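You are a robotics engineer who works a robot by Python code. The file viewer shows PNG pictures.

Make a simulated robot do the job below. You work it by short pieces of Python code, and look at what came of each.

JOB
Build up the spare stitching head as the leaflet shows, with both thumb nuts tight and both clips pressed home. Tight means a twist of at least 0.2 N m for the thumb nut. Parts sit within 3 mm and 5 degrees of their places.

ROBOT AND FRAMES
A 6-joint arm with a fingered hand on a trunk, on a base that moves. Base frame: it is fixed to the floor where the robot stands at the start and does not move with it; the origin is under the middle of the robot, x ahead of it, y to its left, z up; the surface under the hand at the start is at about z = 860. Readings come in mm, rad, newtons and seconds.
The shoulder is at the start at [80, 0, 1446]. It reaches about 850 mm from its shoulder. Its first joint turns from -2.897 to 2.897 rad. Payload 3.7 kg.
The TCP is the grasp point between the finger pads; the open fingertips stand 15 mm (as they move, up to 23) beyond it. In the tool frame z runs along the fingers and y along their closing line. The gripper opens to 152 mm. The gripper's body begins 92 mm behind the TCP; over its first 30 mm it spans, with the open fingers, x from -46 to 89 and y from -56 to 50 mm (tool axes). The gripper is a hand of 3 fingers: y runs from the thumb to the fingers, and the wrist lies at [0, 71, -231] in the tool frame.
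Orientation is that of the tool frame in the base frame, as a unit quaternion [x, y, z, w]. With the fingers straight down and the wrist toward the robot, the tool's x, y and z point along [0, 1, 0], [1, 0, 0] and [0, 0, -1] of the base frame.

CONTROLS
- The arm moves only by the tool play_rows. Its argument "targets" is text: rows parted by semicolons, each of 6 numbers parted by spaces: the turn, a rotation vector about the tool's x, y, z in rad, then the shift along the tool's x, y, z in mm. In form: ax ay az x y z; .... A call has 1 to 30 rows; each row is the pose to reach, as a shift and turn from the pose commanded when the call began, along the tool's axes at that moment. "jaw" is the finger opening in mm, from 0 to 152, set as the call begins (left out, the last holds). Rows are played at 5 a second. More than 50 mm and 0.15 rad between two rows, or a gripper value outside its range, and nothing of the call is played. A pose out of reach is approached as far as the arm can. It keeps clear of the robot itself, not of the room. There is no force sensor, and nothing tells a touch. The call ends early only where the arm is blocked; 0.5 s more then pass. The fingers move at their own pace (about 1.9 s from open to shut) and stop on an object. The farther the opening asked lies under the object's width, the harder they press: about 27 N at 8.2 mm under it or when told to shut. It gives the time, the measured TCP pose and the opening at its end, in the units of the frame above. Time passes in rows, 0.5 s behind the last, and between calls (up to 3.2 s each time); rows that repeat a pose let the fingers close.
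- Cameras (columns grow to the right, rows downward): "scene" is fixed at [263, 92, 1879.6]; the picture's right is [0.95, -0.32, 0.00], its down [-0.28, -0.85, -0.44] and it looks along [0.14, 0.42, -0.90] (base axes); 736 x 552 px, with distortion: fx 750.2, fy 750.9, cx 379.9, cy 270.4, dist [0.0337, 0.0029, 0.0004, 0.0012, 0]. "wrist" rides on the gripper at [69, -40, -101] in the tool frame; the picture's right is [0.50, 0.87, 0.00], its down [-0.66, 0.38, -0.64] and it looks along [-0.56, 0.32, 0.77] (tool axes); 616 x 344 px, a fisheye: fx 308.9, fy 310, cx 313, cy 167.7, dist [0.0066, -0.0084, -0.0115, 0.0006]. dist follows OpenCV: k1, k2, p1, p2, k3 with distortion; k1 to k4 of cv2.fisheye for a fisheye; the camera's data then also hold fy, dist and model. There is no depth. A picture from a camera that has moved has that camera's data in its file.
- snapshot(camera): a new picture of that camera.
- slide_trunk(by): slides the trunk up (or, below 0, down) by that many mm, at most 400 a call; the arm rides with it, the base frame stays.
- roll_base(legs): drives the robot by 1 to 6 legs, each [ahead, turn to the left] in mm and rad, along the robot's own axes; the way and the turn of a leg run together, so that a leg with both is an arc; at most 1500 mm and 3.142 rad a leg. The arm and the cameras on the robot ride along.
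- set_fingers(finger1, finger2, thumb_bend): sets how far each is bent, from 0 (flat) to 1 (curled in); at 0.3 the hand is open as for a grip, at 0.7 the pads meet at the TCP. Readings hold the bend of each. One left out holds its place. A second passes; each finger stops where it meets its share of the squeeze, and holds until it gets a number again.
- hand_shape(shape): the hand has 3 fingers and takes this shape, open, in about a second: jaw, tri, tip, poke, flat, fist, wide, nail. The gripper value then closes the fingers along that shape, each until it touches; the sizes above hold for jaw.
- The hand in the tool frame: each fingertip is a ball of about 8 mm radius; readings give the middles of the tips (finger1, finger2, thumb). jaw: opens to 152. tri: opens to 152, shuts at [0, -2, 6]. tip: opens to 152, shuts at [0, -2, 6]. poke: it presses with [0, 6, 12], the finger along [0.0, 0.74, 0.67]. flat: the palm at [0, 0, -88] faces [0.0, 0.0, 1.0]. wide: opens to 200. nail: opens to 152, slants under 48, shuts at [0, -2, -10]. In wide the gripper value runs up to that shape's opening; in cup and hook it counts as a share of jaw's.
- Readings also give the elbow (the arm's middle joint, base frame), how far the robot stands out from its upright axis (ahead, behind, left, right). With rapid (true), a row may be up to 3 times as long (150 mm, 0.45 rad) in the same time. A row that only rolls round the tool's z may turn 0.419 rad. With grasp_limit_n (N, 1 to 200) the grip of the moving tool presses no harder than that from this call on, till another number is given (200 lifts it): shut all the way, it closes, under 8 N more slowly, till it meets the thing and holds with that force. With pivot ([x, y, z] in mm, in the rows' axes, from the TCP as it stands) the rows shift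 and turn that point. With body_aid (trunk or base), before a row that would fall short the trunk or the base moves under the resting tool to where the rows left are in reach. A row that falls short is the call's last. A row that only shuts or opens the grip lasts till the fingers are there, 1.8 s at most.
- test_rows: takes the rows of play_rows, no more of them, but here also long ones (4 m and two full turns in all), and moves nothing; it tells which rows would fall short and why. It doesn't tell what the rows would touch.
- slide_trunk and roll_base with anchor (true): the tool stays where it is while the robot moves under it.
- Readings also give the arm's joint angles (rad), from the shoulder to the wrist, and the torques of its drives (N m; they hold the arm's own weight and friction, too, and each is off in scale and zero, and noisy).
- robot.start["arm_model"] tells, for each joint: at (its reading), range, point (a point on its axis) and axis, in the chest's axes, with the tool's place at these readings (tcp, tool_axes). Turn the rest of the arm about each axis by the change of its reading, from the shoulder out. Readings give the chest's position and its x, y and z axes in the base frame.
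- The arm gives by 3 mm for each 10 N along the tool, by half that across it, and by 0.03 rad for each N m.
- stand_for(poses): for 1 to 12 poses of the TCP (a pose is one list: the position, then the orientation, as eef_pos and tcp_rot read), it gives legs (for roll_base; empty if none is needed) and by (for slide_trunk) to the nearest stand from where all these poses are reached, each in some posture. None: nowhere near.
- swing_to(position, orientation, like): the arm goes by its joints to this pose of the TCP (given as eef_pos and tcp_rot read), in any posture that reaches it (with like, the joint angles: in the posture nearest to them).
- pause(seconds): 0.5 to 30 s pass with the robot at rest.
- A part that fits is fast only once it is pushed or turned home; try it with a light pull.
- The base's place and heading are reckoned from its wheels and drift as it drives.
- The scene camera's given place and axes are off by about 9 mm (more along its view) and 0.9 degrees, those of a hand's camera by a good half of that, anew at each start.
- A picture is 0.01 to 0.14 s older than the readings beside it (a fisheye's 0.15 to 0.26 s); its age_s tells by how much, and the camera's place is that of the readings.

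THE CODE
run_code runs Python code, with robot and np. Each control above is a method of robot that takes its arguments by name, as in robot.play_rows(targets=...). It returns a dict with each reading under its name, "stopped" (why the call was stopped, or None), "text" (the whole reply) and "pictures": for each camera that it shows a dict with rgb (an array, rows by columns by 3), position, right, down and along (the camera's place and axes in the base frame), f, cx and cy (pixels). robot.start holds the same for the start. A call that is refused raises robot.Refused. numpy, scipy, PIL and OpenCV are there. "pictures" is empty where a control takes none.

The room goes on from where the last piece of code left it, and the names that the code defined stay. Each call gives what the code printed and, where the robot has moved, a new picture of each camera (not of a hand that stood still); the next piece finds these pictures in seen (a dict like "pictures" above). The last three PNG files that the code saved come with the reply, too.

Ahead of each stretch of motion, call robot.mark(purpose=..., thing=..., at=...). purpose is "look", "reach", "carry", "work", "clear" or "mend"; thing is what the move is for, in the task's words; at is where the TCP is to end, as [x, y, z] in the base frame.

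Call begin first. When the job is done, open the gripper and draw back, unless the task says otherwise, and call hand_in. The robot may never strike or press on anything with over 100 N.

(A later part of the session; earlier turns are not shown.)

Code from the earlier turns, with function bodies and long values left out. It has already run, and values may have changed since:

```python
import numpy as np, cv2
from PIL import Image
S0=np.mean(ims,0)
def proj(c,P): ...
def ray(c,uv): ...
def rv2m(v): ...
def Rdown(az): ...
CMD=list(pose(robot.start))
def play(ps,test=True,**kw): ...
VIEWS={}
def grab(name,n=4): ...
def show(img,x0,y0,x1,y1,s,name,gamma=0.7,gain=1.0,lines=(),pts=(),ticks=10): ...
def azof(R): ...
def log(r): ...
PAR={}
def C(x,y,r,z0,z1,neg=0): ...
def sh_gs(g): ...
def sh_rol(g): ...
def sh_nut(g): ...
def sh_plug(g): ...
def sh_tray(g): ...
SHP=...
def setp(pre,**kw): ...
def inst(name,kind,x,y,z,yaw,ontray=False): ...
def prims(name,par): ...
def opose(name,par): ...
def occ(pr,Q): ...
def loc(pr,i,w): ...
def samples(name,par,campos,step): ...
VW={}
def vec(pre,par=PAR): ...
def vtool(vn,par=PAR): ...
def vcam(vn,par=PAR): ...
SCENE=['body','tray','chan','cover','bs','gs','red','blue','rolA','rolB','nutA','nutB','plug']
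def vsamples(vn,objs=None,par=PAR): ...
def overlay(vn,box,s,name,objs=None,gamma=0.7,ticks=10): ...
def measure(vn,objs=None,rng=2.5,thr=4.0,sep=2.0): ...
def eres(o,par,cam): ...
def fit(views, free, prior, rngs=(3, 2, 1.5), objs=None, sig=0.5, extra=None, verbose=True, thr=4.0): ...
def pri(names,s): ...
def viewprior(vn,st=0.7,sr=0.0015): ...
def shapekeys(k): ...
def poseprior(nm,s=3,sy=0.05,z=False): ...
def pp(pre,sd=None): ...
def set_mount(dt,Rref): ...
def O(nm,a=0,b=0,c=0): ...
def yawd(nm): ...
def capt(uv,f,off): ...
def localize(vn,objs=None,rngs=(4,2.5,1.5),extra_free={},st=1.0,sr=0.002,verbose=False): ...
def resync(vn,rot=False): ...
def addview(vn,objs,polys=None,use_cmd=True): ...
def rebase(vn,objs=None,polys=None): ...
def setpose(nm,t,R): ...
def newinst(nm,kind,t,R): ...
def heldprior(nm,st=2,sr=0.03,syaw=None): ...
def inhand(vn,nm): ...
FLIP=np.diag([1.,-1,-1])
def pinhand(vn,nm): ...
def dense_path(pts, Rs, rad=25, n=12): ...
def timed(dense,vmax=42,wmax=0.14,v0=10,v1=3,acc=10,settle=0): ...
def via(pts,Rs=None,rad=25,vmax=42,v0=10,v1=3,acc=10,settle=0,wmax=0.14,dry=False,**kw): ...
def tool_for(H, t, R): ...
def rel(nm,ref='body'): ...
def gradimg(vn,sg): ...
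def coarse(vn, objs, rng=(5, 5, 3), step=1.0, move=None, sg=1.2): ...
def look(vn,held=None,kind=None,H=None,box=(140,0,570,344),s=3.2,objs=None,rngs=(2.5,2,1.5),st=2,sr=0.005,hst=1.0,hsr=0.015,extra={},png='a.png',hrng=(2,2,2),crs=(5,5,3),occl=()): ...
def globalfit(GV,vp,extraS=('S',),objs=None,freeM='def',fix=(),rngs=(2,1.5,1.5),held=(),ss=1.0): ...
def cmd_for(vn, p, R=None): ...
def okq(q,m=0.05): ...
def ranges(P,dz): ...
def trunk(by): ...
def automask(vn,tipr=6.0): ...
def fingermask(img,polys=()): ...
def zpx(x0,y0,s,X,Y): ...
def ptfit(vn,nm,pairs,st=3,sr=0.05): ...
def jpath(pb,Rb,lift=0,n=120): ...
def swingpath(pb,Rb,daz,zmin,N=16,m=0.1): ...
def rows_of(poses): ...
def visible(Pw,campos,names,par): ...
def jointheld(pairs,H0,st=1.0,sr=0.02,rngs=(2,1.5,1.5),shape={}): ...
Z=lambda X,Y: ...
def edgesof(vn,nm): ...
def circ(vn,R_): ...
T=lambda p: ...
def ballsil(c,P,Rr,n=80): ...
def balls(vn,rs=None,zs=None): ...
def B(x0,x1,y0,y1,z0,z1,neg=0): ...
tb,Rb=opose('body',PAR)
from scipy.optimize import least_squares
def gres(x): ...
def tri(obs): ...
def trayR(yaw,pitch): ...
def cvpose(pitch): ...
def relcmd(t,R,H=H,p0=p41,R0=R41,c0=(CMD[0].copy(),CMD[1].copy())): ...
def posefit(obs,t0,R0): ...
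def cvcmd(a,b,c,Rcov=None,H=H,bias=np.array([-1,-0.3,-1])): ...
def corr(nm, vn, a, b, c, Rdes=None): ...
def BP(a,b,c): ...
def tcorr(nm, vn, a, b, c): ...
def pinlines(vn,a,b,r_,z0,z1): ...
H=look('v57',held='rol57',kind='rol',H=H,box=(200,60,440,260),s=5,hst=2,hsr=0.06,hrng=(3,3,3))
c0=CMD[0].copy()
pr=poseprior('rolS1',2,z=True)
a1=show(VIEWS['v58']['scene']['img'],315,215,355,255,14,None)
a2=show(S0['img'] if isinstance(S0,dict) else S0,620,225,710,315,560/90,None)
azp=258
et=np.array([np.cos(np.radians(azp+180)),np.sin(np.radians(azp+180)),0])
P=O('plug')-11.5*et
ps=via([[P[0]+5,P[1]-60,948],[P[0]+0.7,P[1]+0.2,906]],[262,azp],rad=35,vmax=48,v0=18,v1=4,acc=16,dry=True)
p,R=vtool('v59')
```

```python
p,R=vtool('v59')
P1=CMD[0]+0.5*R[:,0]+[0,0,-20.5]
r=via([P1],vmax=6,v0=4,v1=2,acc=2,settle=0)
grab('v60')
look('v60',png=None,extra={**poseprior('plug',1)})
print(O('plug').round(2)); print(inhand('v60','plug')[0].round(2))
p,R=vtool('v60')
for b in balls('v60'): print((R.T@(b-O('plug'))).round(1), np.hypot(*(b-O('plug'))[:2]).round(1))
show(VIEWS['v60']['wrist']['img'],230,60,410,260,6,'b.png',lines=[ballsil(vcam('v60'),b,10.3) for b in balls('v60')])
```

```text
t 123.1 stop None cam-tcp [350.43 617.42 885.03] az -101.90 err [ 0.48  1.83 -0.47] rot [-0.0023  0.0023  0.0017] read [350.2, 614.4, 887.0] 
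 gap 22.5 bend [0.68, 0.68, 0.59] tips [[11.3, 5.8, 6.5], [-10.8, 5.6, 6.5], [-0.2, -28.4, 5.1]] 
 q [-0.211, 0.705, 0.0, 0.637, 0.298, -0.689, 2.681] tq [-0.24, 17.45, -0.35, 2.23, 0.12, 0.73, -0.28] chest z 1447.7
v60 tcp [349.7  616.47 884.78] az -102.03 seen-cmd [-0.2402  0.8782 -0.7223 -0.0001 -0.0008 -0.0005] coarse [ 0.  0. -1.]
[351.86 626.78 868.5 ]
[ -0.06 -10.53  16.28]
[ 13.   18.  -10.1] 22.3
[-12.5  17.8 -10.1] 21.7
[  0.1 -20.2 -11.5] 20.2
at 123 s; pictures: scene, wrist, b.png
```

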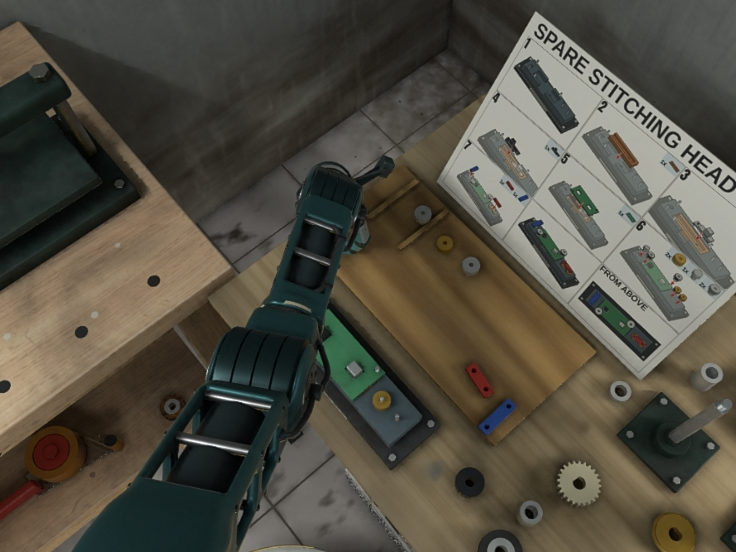

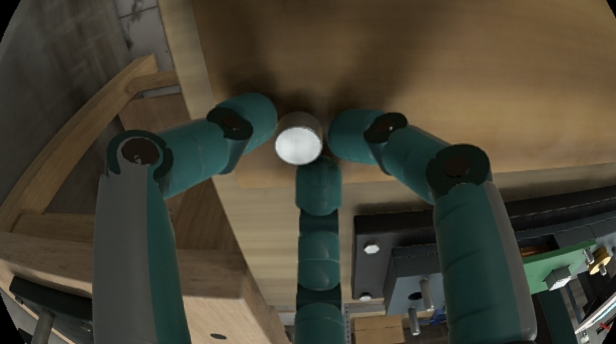

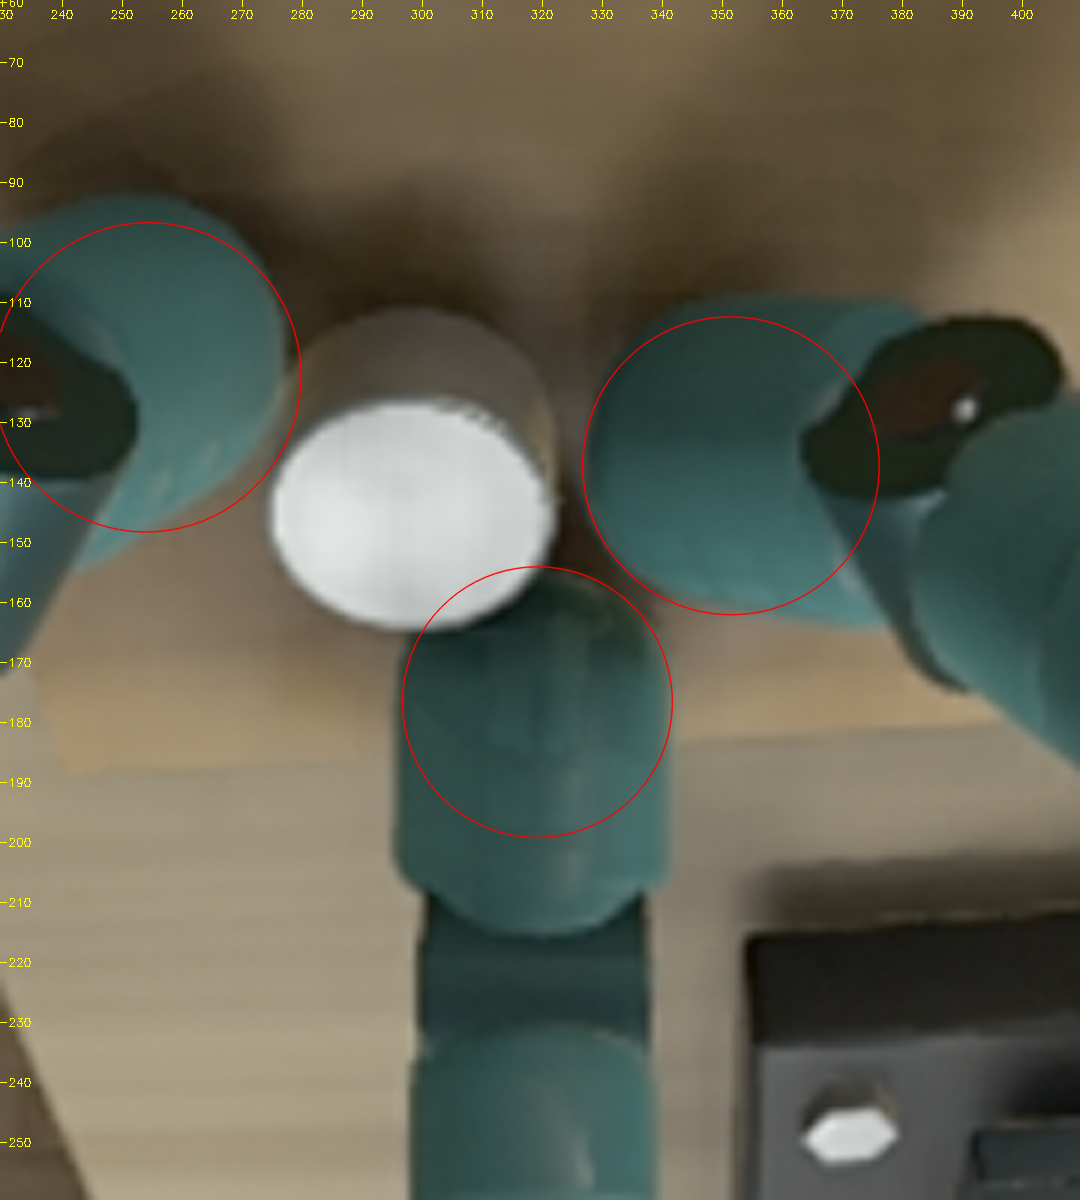

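```python
r=play([(CMD[0]-2.3*R[:,1],CMD[1])],grasp_limit_n=12)
r=log(robot.set_fingers(finger1=0.692,finger2=0.692,thumb_bend=0.67))
Pp=BP(-87.3,0,16)
robot.mark(purpose='carry',thing='plug',at=list(Pp.round(0)))
c0=CMD[0].copy()
r=play([(c0+[0,0,h_],CMD[1]) for h_ in (0.5,3,9,17,26)])
grab('v61')
SCENE.remove('plug')
H=look('v61',held='pl61',kind='plug',H=(np.array([0,-8.2,16.3]),FLIP.copy()),box=(200,40,440,260),s=5,hst=1.5,hsr=0.05,hrng=(3,3,3))
rel('pl61','tray')
p,R=vtool('v61')
for b in balls('v61'): print((R.T@(b-O('pl61'))).round(1), np.hypot(*(b-O('pl61'))[:2]).round(1))
show(VIEWS['v61']['wrist']['img'],240,60,380,200,8,'b.png',gamma=0.55)
```

```text
t 123.9 stop None cam-tcp [352.09 619.32 885.13] az -101.81 err [ 1.67  1.48 -0.36] rot [-0.003   0.0021  0.0033] read [351.0, 618.5, 886.1] 
 gap 22.2 bend [0.68, 0.68, 0.59] tips [[11.3, 5.8, 6.5], [-10.8, 5.6, 6.5], [-0.2, -28.4, 5.1]] 
 q [-0.213, 0.716, 0.0, 0.614, 0.3, -0.679, 2.676] tq [-0.53, 18.47, -0.47, 2.69, 0.22, 0.82, -0.25] chest z 1447.7
t 125.1 stop None cam-tcp [352.33 620.1  887.56] az -101.85 err [1.9  2.27 2.06] rot [ 0.0061 -0.0025  0.0025] read [351.0, 620.3, 888.2] 
 gap 14.4 bend [0.68, 0.67, 0.66] tips [[10.1, 5.8, 7.0], [-11.4, 6.1, 7.3], [0.2, -21.1, 8.4]] 
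 q [-0.213, 0.716, 0.0, 0.623, 0.302, -0.679, 2.676] tq [0.0, 15.1, -0.41, 0.36, -0.03, -0.05, -0.17] chest z 1447.7
t 126.5 stop None cam-tcp [350.98 618.85 909.96] az -101.82 err [ 0.56  1.01 -1.54] rot [-0.0049  0.0031  0.0031] read [350.7, 616.8, 909.7] 
 gap 13.8 bend [0.67, 0.67, 0.66] tips [[11.3, 6.2, 7.5], [-12.2, 7.7, 7.3], [0.6, -19.7, 9.4]] 
 q [-0.213, 0.667, 0.0, 0.812, 0.257, -0.822, 2.737] tq [-0.33, 18.94, -0.57, 3.1, 0.18, 0.87, -0.21] chest z 1446.3
v61 tcp [350.29 617.79 910.37] az -102.01 seen-cmd [-0.1362 -0.0513 -1.1337  0.0016 -0.0005 -0.0002] coarse [ 0. -1. -2.]
pl61 in hand [ 1.23 -6.13 16.3 ] rot deg [ 2.92 -0.05  0.  ]
pl61 in tray [-166.52  -65.63   25.58] deg [ 2.76  1.48 54.92]
[11.9 13.7 -9.1] 18.2
[-15.7  14.5  -9.3] 21.4
[ -1.2 -15.9  -7.2] 15.9
at 126 s; pictures: scene, wrist, a.png, b.png
```

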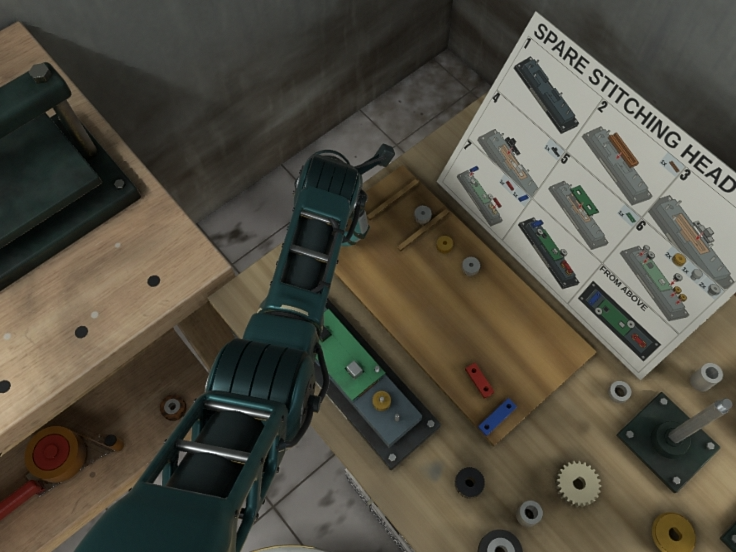

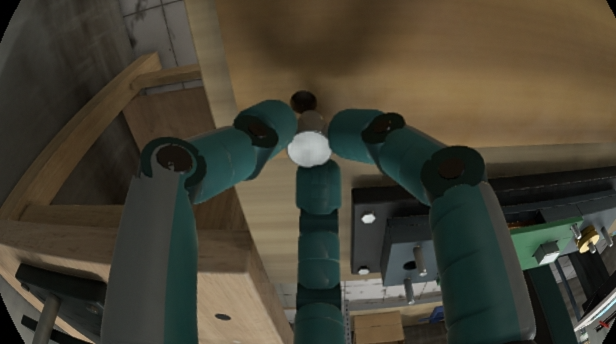

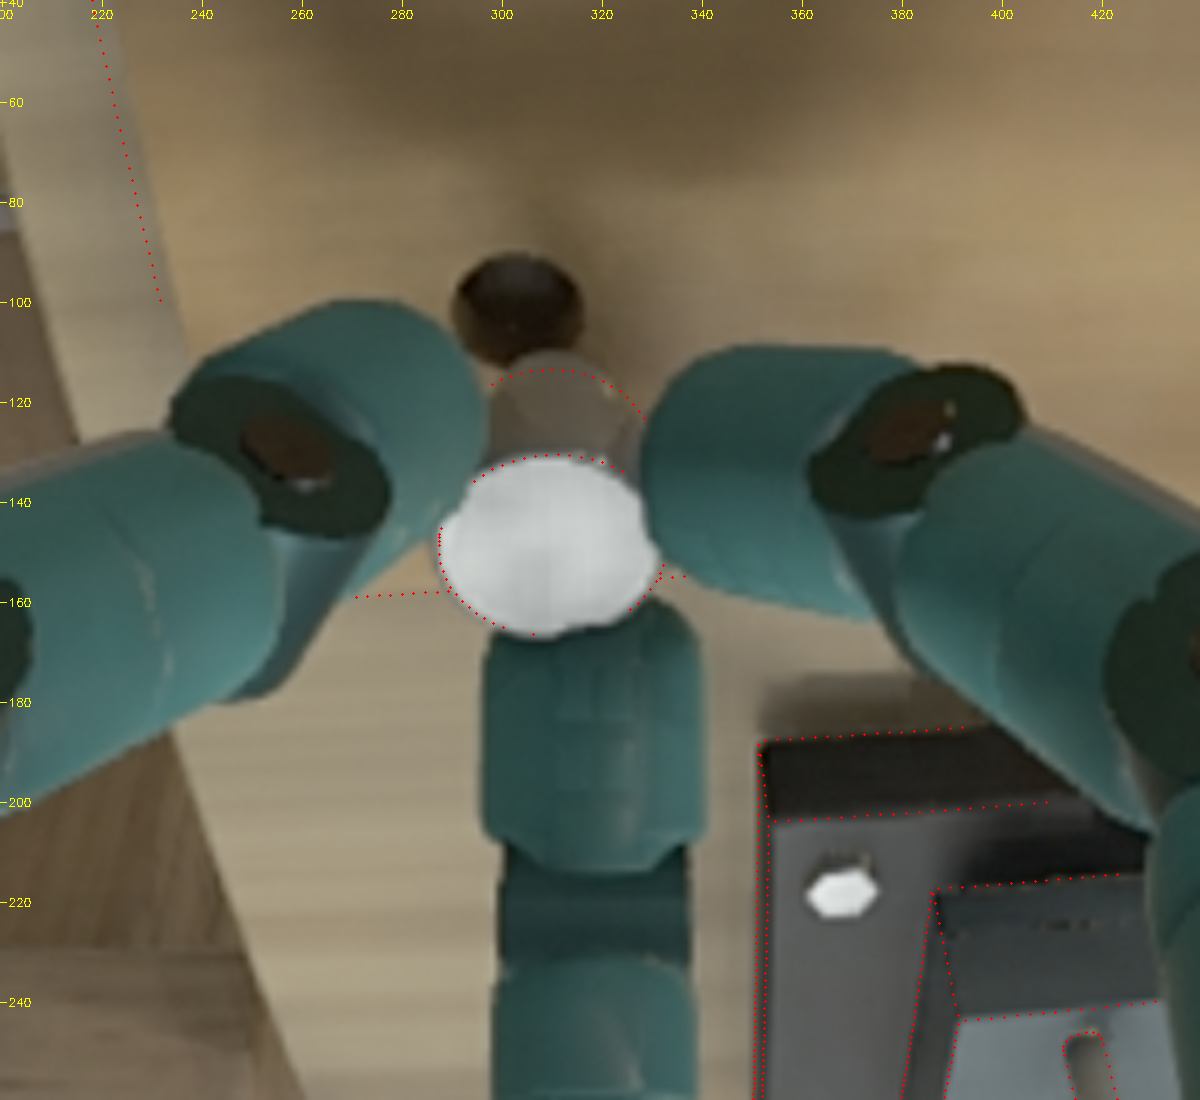

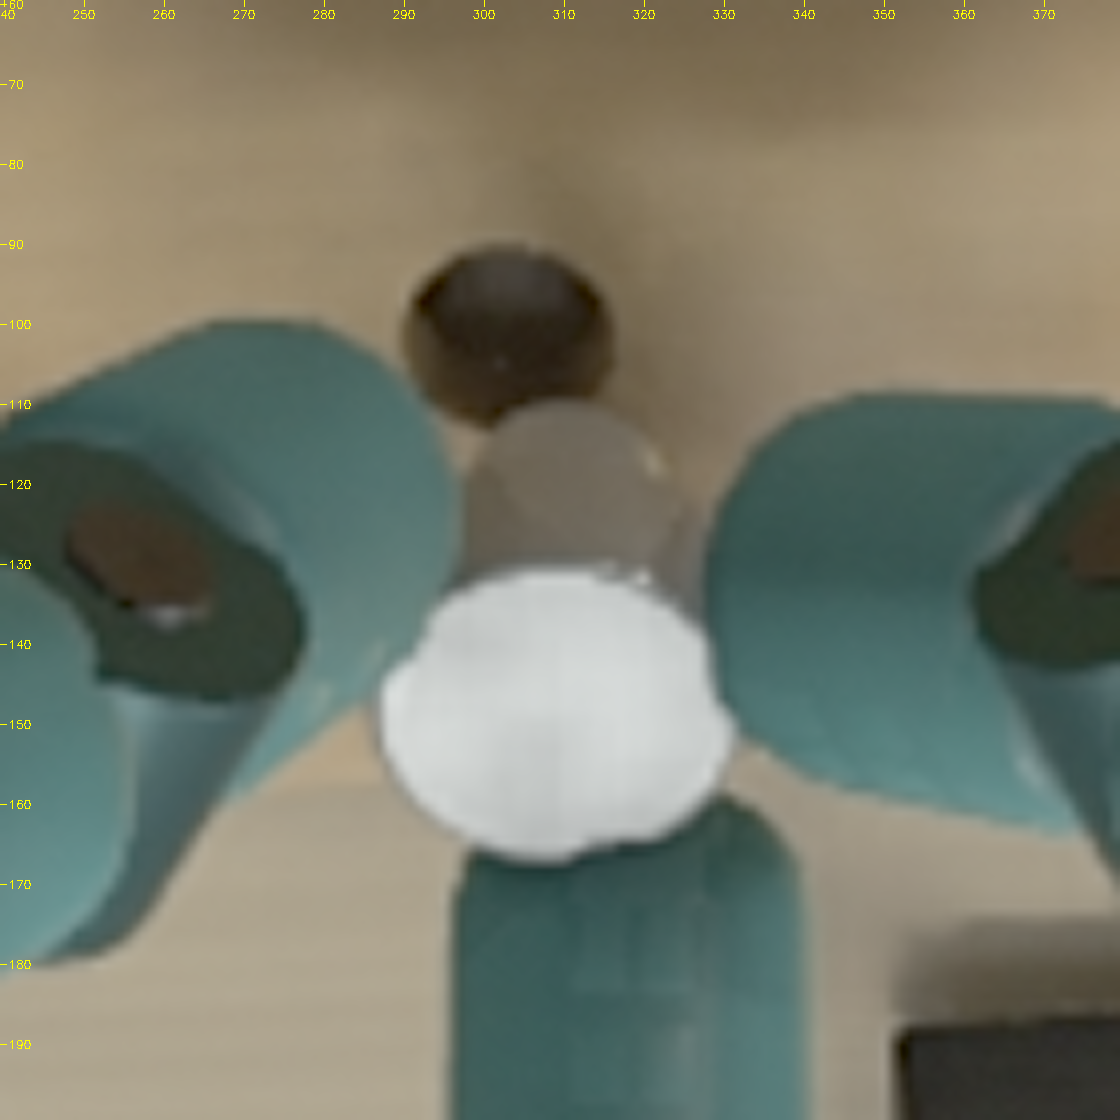

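```python
def enh(img,x0,y0,x1,y1,s,name,lo=None,hi=None,lines=()):
    a=img.astype(np.float32); sub=a[y0:y1,x0:x1]
    lo=np.percentile(sub,2) if lo is None else lo; hi=np.percentile(sub,98) if hi is None else hi
    return show((a-lo)/(hi-lo)*255,x0,y0,x1,y1,s,name,gamma=1.0,lines=lines)
grab('v62',16); VIEWS['v61']['wrist']['img']=(VIEWS['v62']['wrist']['img']*16+VIEWS['v61']['wrist']['img']*4)/20
print(VIEWS['v61']['wrist']['img'][118,300],VIEWS['v61']['wrist']['img'][112,310])
a1=enh(VIEWS['v61']['wrist']['img'],280,100,340,172,11,None,lo=25,hi=110)
a2=enh(VIEWS['v60']['wrist']['img'],270,100,330,172,11,None,lo=15,hi=110)
Image.fromarray(np.hstack([a1,a2])).save('a.png')
keys=['plug.r','plug.h','plug.s']; PAR['plug.s']=0.3
pr={**poseprior('plug',1),**pri(keys,1.5)}
sd=fit(['v60','v59','v54','v52'],list(pr),pr,rngs=(2,1.5,1.5),objs=['plug'],verbose=False); print({k:(round(PAR[k],2),round(sd[k],2)) for k in pr})
```

```text
[49.25 41.4  27.8 ] [53.8  47.85 37.75]
{'@plug.x': (np.float64(351.91), np.float64(0.1)), '@plug.y': (np.float64(626.83), np.float64(0.03)), 'plug.r': (np.float64(9.42), np.float64(0.03)), 'plug.h': (np.float64(13.95), np.float64(0.13)), 'plug.s': (np.float64(1.19), np.float64(0.18))}
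at 126 s; pictures: a.png
```

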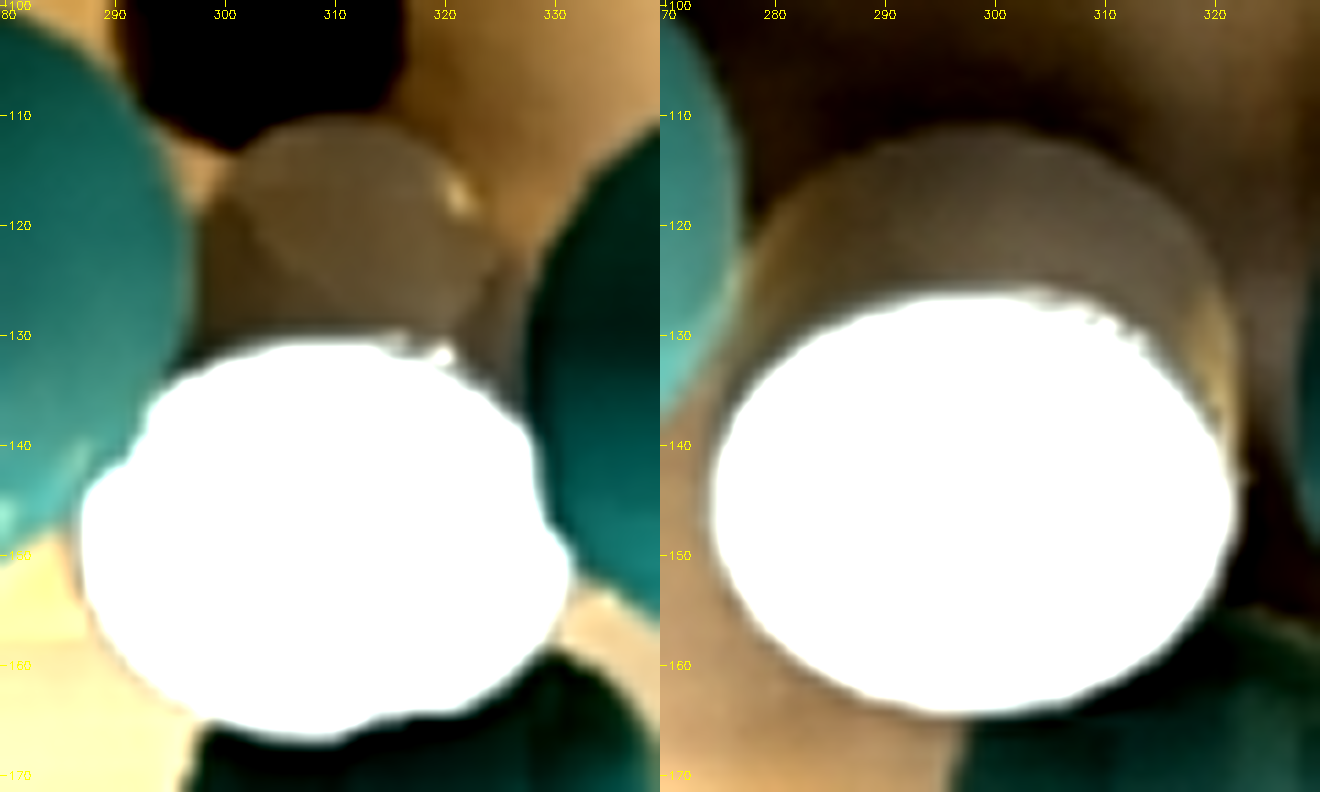

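```python
from scipy.ndimage import map_coordinates
def rim(img,c0,angs,r0,r1,ch=None,sign=-1):
    # strongest radial edge along rays from c0
    g_=img.mean(2) if ch is None else img@np.array(ch,np.float32); out=[]
    for a in np.radians(angs):
        rr=np.arange(r0,r1,0.1); X=c0[0]+rr*np.cos(a); Y=c0[1]+rr*np.sin(a)
        v=map_coordinates(g_,[Y,X],order=3); d=np.gradient(v)*sign if sign else np.abs(np.gradient(v)); i=np.argmax(d)
        j=slice(max(i-10,0),i+11); w_=np.clip(d[j]-0.5*d[i],0,None); r_=(rr[j]*w_).sum()/w_.sum()
        out.append([c0[0]+r_*np.cos(a),c0[1]+r_*np.sin(a)])
    return np.array(out)
def circres(c,uv,P,n,r_):
    d=ray(c,uv); t=((P-c['position'])@n)/(d@n); Q=c['position']+d*t[:,None]; return np.linalg.norm(Q-P,axis=1)-r_
t60=rim(VIEWS['v60']['wrist']['img'],(298,145.5),np.arange(0,360,8),14,28)
c60=vcam('v60')
s=least_squares(lambda x:circres(c60,t60,np.array([x[0],x[1],868.5+13.95]),rv2m([x[3],x[4],0])[:,2],x[2]),[351.9,626.8,9.5,0,0],loss='soft_l1',f_scale=0.1); print('v60',s.x.round(3),np.degrees(s.x[3:]).round(1),np.std(s.fun).round(3)); n60=s.x[3:]; rtop=s.x[2]
img=VIEWS['v61']['wrist']['img']; c61=vcam('v61'); p,R=vtool('v61')
t61=rim(img,(309,148.5),np.r_[np.arange(8,30,5),np.arange(88,195,5),np.arange(232,290,5),np.arange(305,322,5)],14,26)
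st61=np.array([[310.3,109.7],[301.3,113.7],[305,110.9],[315,110.7],[319,113.3],[322.3,117.5]])
PL={}
for L_ in (9,10.4,12):
  def f(x):
    n=rv2m([x[3],x[4],0])[:,2]; P=x[:3]
    return np.r_[circres(c61,t61,P,n,rtop)/0.1,circres(c61,st61,P-n*(12.75+L_),n,x[5])/0.1,(x[5]-5.7)/0.3]
  s=least_squares(f,np.r_[O('pl61',0,0,13.95),0,0,5.7],loss='soft_l1'); x=s.x; n=rv2m([x[3],x[4],0])[:,2]
  print(L_,'top in hand',(R.T@(x[:3]-p)).round(2),'axis',np.degrees(R.T@n)[:2].round(1),'tip',(R.T@(x[:3]-n*(12.75+L_)-p)).round(2),'sr',x[5].round(2),'cost',s.cost.round(1))
  PL[L_]=(R.T@(x[:3]-p),R.T@n)
s=least_squares(lambda x:circres(c61,t61,x[:3],rv2m([x[3],x[4],0])[:,2],rtop),np.r_[O('pl61',0,0,13.95),0,0],loss='soft_l1',f_scale=0.1); print('top only',(R.T@(s.x[:3]-p)).round(2),np.degrees(R.T@rv2m([s.x[3],s.x[4],0])[:,2])[:2].round(1))
show(img,280,100,340,172,12,'a.png',pts=[t61,st61],gamma=0.55)
```

```text
v60 [351.923 626.845   9.335  -0.009  -0.002] [-0.5 -0.1] 0.127
9 top in hand [-1.35 -4.46  5.87] axis [ 0.4 -0.8] tip [-1.49 -4.16 27.62] sr 6.95 cost 37.6
10.4 top in hand [-1.34 -4.47  5.85] axis [ 0.3 -0.9] tip [-1.44 -4.09 28.99] sr 6.33 cost 29.2
12 top in hand [-1.71 -4.28  6.38] axis [ 0.7 -1.6] tip [-1.99 -3.61 31.12] sr 5.96 cost 23.0
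top only [-1.86 -4.21  6.59] [ 0.7 -2.1]
at 126 s; pictures: a.png
```

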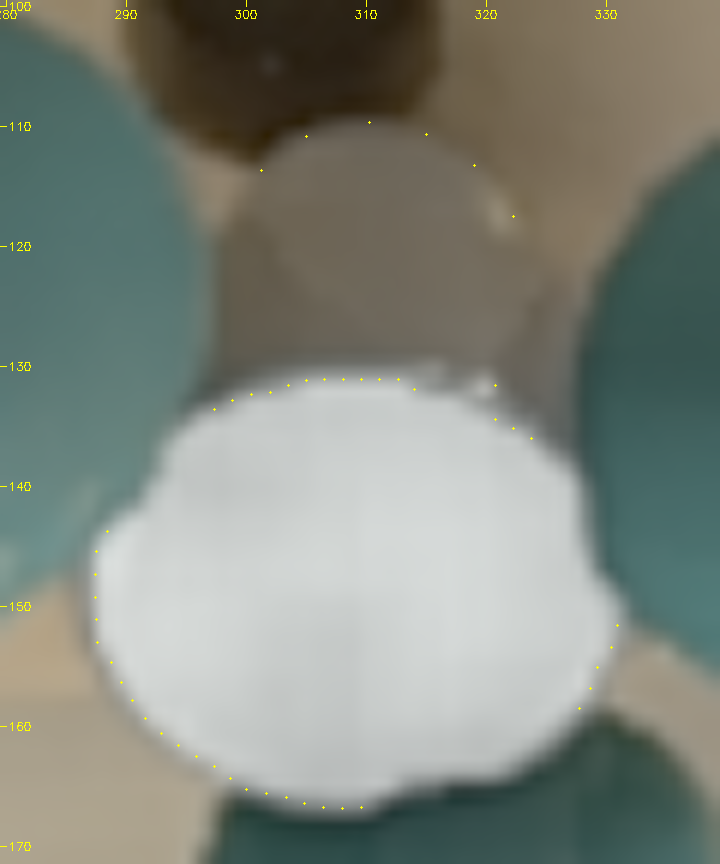

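```python
SHP['plug2']=lambda g:[C(0,0,g('r'),g('L'),g('L')+g('h')),C(0,0,g('sr'),0,g('L'))]
PAR.update({'plug2.r':9.42,'plug2.h':12.75,'plug2.L':12.0,'plug2.sr':5.9})
top_h,ax_h=PL[12]; tip_h=top_h-ax_h*24.75
def align(a,b):
    v=np.cross(a,b); return rv2m(v/max(np.linalg.norm(v),1e-9)*np.arctan2(np.linalg.norm(v),a@b))
Hpl=(tip_h,align(np.array([0,0,-1.]),ax_h)@FLIP)
R0_=Rdown(289); Rp=align(R0_@ax_h,Rb[:,2])@R0_; off=Rp@tip_h; bias=np.array([-0.8,0,-1])
ps=via([CMD[0]+[-3,-25,28],BP(-84,20,28)-off-bias,BP(-87.3,0,25)-off-bias,BP(-87.3,0,6)-off-bias],[262,Rp,Rp,Rp],rad=10,vmax=34,v0=12,v1=2.5,acc=10,settle=1,dry=True)
for p_,R_ in ps: print((Rb.T@(p_+bias+R_@tip_h-tb)).round(0),round(azof(R_),1))
print(robot.test_rows(targets=rows_of(ps))['text'])
```

```text
[-143.  107.   -8.] -100.7
[-130.   98.    7.] -97.8
[-116.   76.   15.] -90.6
[-103.   53.   21.] -82.6
[-91.  33.  25.] -75.5
[-85.  12.  27.] -71.3
[-87.   0.  18.] -71.0
[-87.  -0.   8.] -71.0
[-87.  -0.   6.] -71.0
[-87.  -0.   6.] -71.0
every row is in reach
fingertips at the last pose, as now bent (base frame): [[287.0, 515.0, 927.0], [266.0, 507.0, 927.0], [269.0, 536.0, 926.0]]
at 126 s; pictures: scene, wrist
```

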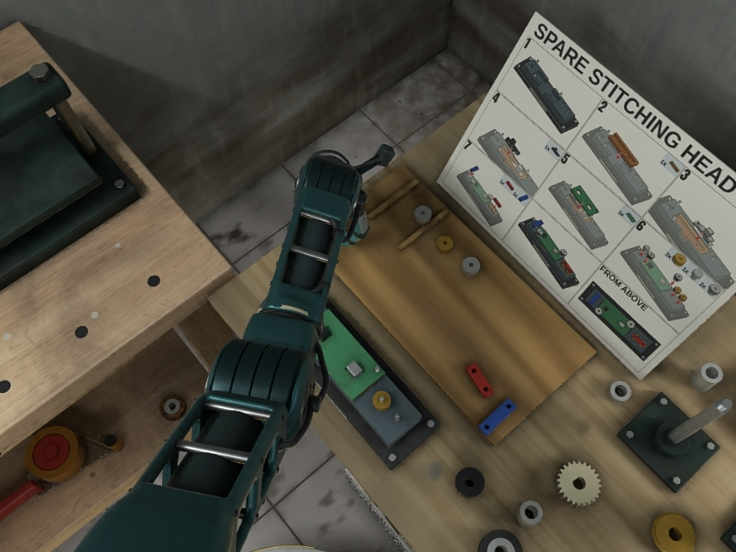

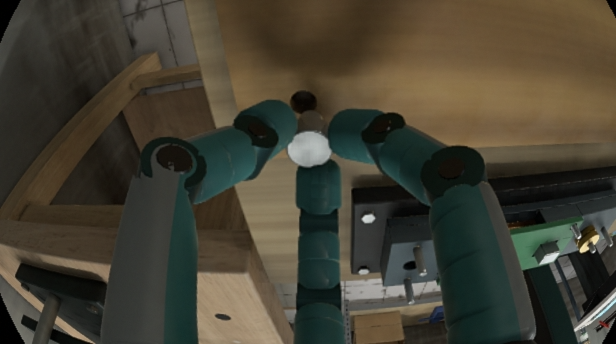

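```python
r=via([CMD[0]+[-3,-25,28],BP(-84,20,29)-off-bias,BP(-87.3,0,26)-off-bias,BP(-87.3,0,9)-off-bias],[262,Rp,Rp,Rp],rad=10,vmax=34,v0=12,v1=2.5,acc=10,settle=1)
grab('v63',8)
p,R=vtool('v63') if 'v63' in VW else (None,None)
look('v63',png=None)
def plugfit(vn,nm):
    p,R=vtool(vn); img=VIEWS[vn]['wrist']['img']; c_=vcam(vn); c0=proj(c_,p+R@top_h)
    t_=rim(img,c0,np.r_[np.arange(8,30,5),np.arange(88,195,5),np.arange(232,290,5),np.arange(305,322,5)],14,26)
    print('rim shift vs v61',np.median(t_-t61,0).round(2),np.abs(t_-t61).mean().round(2))
    s=least_squares(lambda x:circres(c_,t_,x[:3],rv2m([x[3],x[4],0])[:,2],rtop),np.r_[p+R@top_h,0,0],loss='soft_l1',f_scale=0.1); print('top only',(R.T@(s.x[:3]-p)).round(2),np.degrees(R.T@rv2m([s.x[3],s.x[4],0])[:,2])[:2].round(1))
    newinst(nm,'plug2',p+R@Hpl[0],R@Hpl[1]); rel(nm)
plugfit('v63','pl63')
addview('v63',SCENE+['pl63']) if False else None
def circ3(vn,P,R_,r_): return proj(vcam(vn),np.array([P+R_@[r_*np.cos(t),r_*np.sin(t),0] for t in np.linspace(0,2*np.pi,50)]))
t_,R_=opose('pl63',PAR)
overlay('v63',(160,0,480,240),4.2,'a.png',ticks=20)
enh(VIEWS['v63']['wrist']['img'],275,80,345,172,12,'b.png',lo=0,hi=140,lines=[(circ3('v63',BP(-87.3,0,0),Rb,6.3),(255,0,0)),(circ3('v63',t_,R_,5.9),(255,255,0)),(circ3('v63',O('pl63',0,0,24.75),R_,9.35),(0,255,0))])
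```

```text
t 128.7 stop None cam-tcp [274.99 518.32 936.98] az -70.83 err [ 0.04  1.16 -0.72] rot [-0.0072 -0.0038  0.0029] read [275.3, 517.5, 938.3] 
 gap 13.8 bend [0.67, 0.67, 0.66] tips [[11.3, 6.2, 7.5], [-12.2, 7.7, 7.3], [0.6, -19.7, 9.4]] 
 q [-0.175, 0.272, 0.0, 1.58, 0.534, -1.363, 2.283] tq [0.23, 13.39, -0.44, 3.1, 0.44, 0.72, -0.23] chest z 1447.3
v63 tcp [274.   517.45 937.36] az -70.89 seen-cmd [-0.9574  0.2959 -0.3457 -0.0029 -0.0066  0.0019] coarse [0. 0. 0.]
rim shift vs v61 [0.21 0.26] 0.72
top only [ 0.35 -5.37  3.25] [-1.1 -1.4]
pl63 in body [-87.47   0.12   9.62] deg [ 0.   -0.45 86.09]
at 129 s; pictures: scene, wrist, a.png, b.png
```

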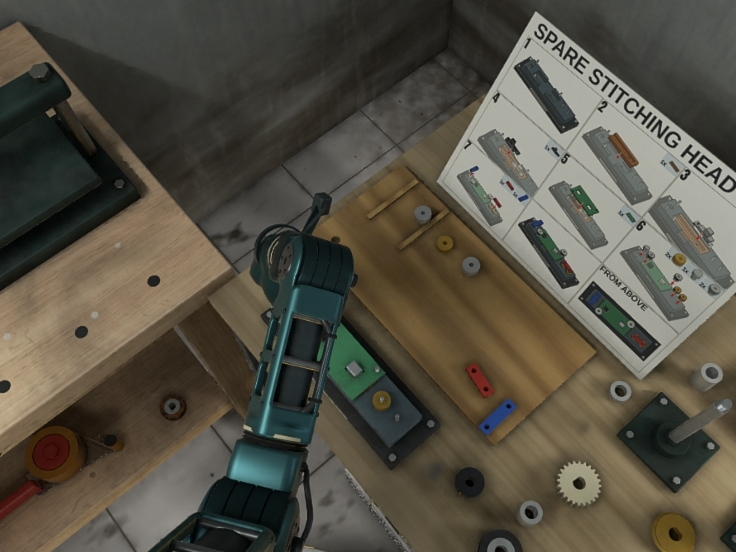

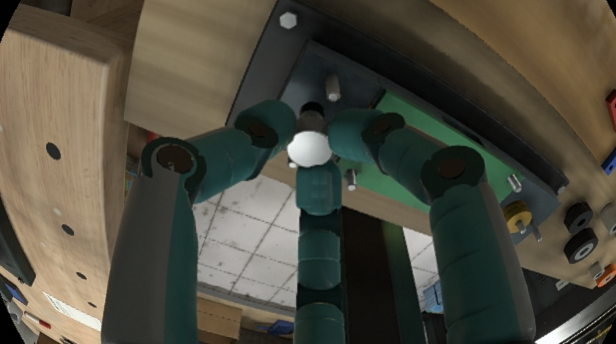

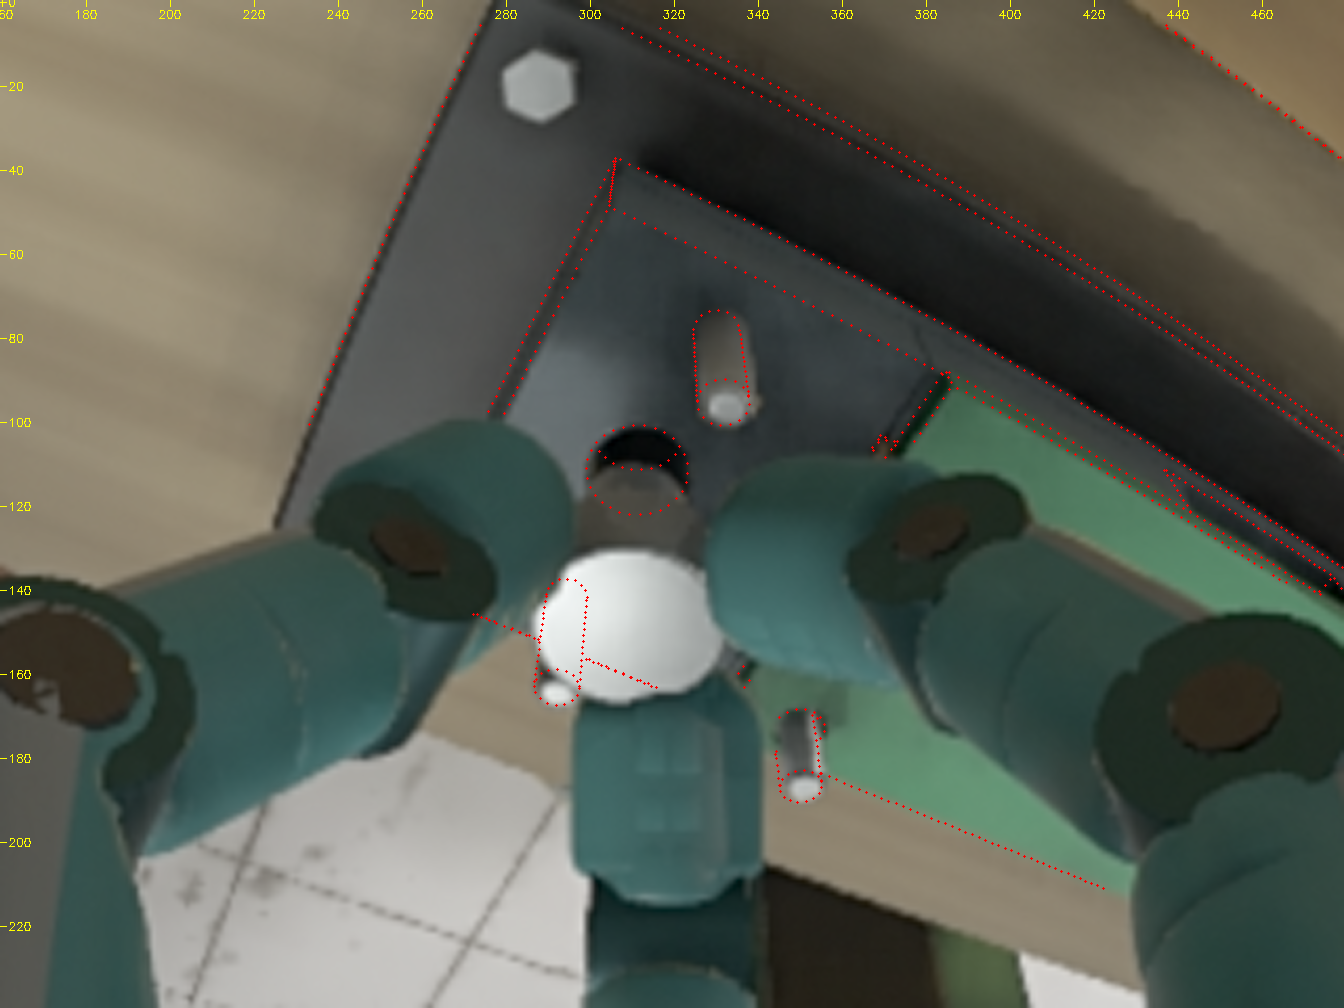

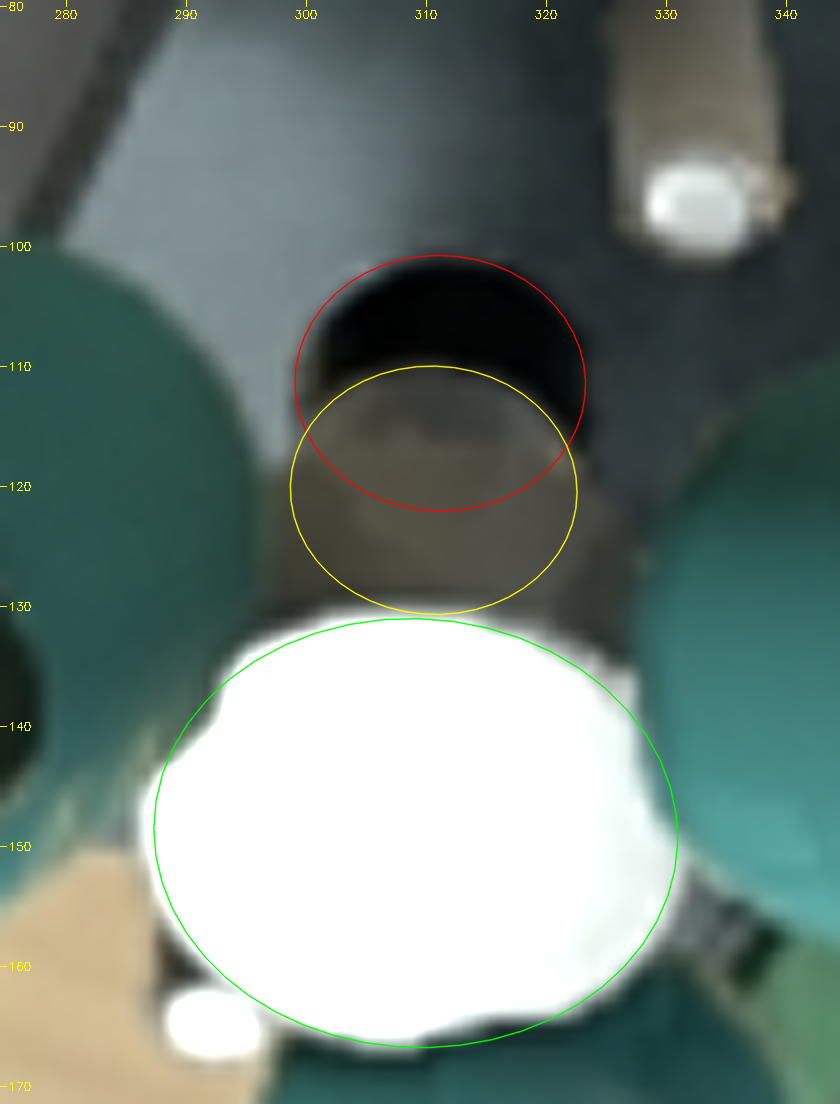

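```python
hole=BP(-87.1,0.0,0); rv=O('pl63')-vcam('v63')['position']; rv/=np.linalg.norm(rv); print((Rb.T@rv).round(2))
c0=VIEWS['v63']['cmd']; t63=O('pl63')
def plc(P): return c0[0]+(P-t63),c0[1]
r=play([plc(hole-2.5*rv+[0,0,2.5]),plc(hole-2.5*rv),plc(hole-0.5*rv),plc(hole+1.8*rv),plc(hole+1.8*rv-[0,0,2]),plc(hole+1.8*rv-[0,0,4.5])])
grab('v64',8)
look('v64',png=None)
plugfit('v64','pl64')
t_,R_=opose('pl64',PAR)
enh(VIEWS['v64']['wrist']['img'],275,80,345,172,12,'b.png',lo=0,hi=170,lines=[(circ3('v64',BP(-87.1,0,0),Rb,6.3),(255,0,0)),(circ3('v64',t_,R_,5.9),(255,255,0)),(circ3('v64',O('pl64',0,0,24.75),R_,9.35),(0,255,0))])
```

```text
[ 0.21 -0.45 -0.87]
t 130.1 stop None cam-tcp [274.49 516.59 921.73] az -70.90 err [ 0.1   0.47 -0.28] rot [-0.0053 -0.0045  0.0016] read [273.7, 516.2, 922.3] 
 gap 13.8 bend [0.67, 0.67, 0.66] tips [[11.3, 6.2, 7.5], [-12.2, 7.7, 7.3], [0.6, -19.7, 9.4]] 
 q [-0.171, 0.26, 0.0, 1.536, 0.541, -1.318, 2.253] tq [-0.39, 12.52, -0.46, 3.31, 0.36, 0.78, -0.28] chest z 1447.3
v64 tcp [273.87 515.63 922.76] az -70.94 seen-cmd [-0.5126 -0.4852  0.7428 -0.005  -0.0021  0.0011] coarse [ 0. -1.  1.]
rim shift vs v61 [0.19 0.64] 0.56
top only [ 0.68 -5.52  2.71] [-0.9 -1. ]
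pl64 in body [-85.83  -0.86  -4.97] deg [-0.23 -0.25 86.04]
at 130 s; pictures: scene, wrist, b.png
```

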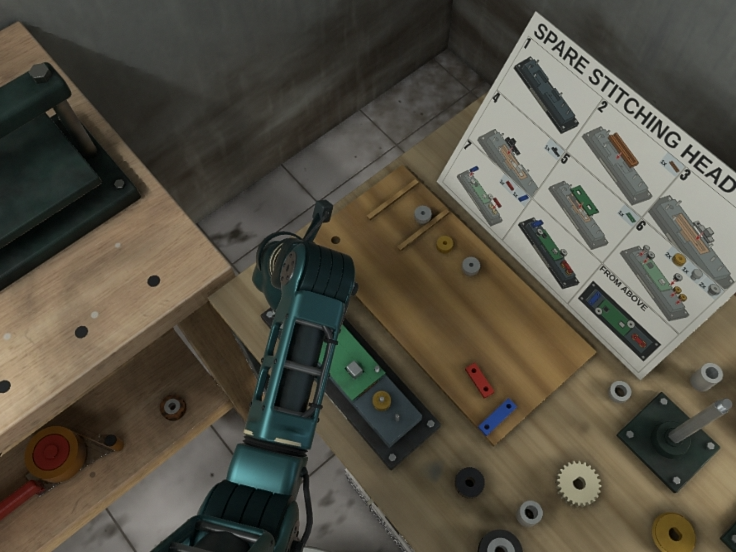

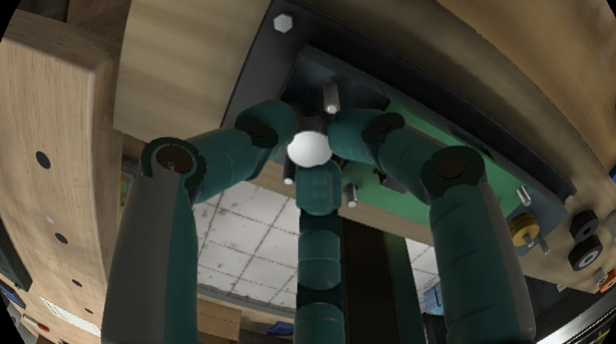

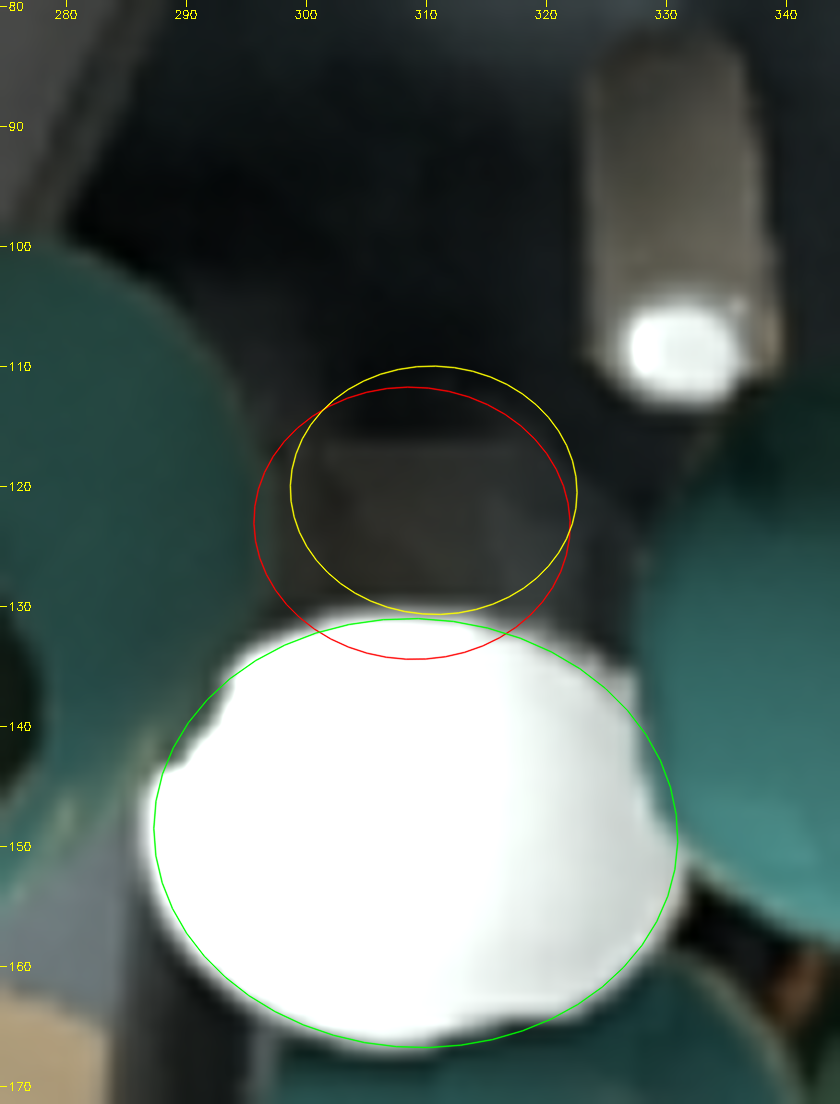

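```python
c0=CMD[0].copy(); ea_=Rb[:,0]
r=play([(c0-0.5*ea_+[0,0,-3],CMD[1]),(c0-0.6*ea_+[0,0,-5.6],CMD[1])])
robot.mark(purpose='clear',thing='plug',at=list((c0+[0,0,30]).round(0)))
r=log(robot.set_fingers(thumb_bend=0.58))
c0=CMD[0].copy()
r=play([(c0+2.5*ea_+[0,0,0.5],CMD[1]),(c0+3.5*ea_+[0,0,5],CMD[1]),(c0+3.5*ea_+[0,0,18],CMD[1]),(c0+3.5*ea_+[0,0,32],CMD[1])])
grab('v65')
newinst('plS','plug',BP(-87.2,0,-1.2),Rb)
look('v65',png=None,occl=['plS'])
pr=poseprior('plS',2,z=True); sd=fit(['v65'],list(pr),pr,rngs=(3,2.5,2,1.5),objs=['plS'],verbose=False)
rel('plS'); overlay('v65',(160,0,480,240),4.2,'a.png',ticks=20)
```

```text
t 130.8 stop None cam-tcp [274.53 517.01 915.3 ] az -70.87 err [ 0.39  0.35 -1.12] rot [-0.0057 -0.0037  0.0022] read [272.9, 517.0, 915.8] 
 gap 13.6 bend [0.67, 0.67, 0.66] tips [[11.3, 6.2, 7.5], [-12.2, 7.7, 7.3], [0.6, -19.7, 9.4]] 
 q [-0.173, 0.26, 0.0, 1.515, 0.543, -1.299, 2.244] tq [0.05, 13.17, -0.49, 3.4, 0.45, 0.69, -0.23] chest z 1447.3
t 131.8 stop None cam-tcp [275.49 513.56 915.71] az -70.88 err [ 1.34 -3.1  -0.71] rot [-0.0073 -0.0053  0.002 ] read [274.6, 514.8, 916.5] 
 gap 22.9 bend [0.69, 0.68, 0.59] tips [[9.2, 5.1, 6.0], [-9.7, 6.3, 7.0], [-0.2, -31.9, 8.0]] 
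 q [-0.171, 0.258, 0.0, 1.518, 0.541, -1.3, 2.244] tq [-1.67, 13.41, -0.36, 3.81, 0.9, 1.09, -0.16] chest z 1447.6
t 132.9 stop None cam-tcp [277.25 512.68 947.59] az -70.88 err [ 1.73 -0.77 -0.83] rot [-0.0032 -0.0049  0.002 ] read [276.6, 513.9, 947.2] 
 gap 25.3 bend [0.69, 0.69, 0.57] tips [[9.2, 5.1, 6.0], [-8.9, 4.9, 6.5], [0.5, -34.0, 6.5]] 
 q [-0.166, 0.265, 0.0, 1.627, 0.534, -1.4, 2.299] tq [-0.25, 13.0, -0.4, 2.76, 0.37, 0.58, -0.16] chest z 1446.7
v65 tcp [274.92 513.81 947.49] az -71.18 seen-cmd [-0.5988  0.3638 -0.932   0.0099 -0.0044 -0.0032] coarse [-1.  1. -2.]
plS in body [-88.03   1.43   0.6 ] deg [0. 0. 0.]
at 133 s; pictures: scene, wrist, a.png
```

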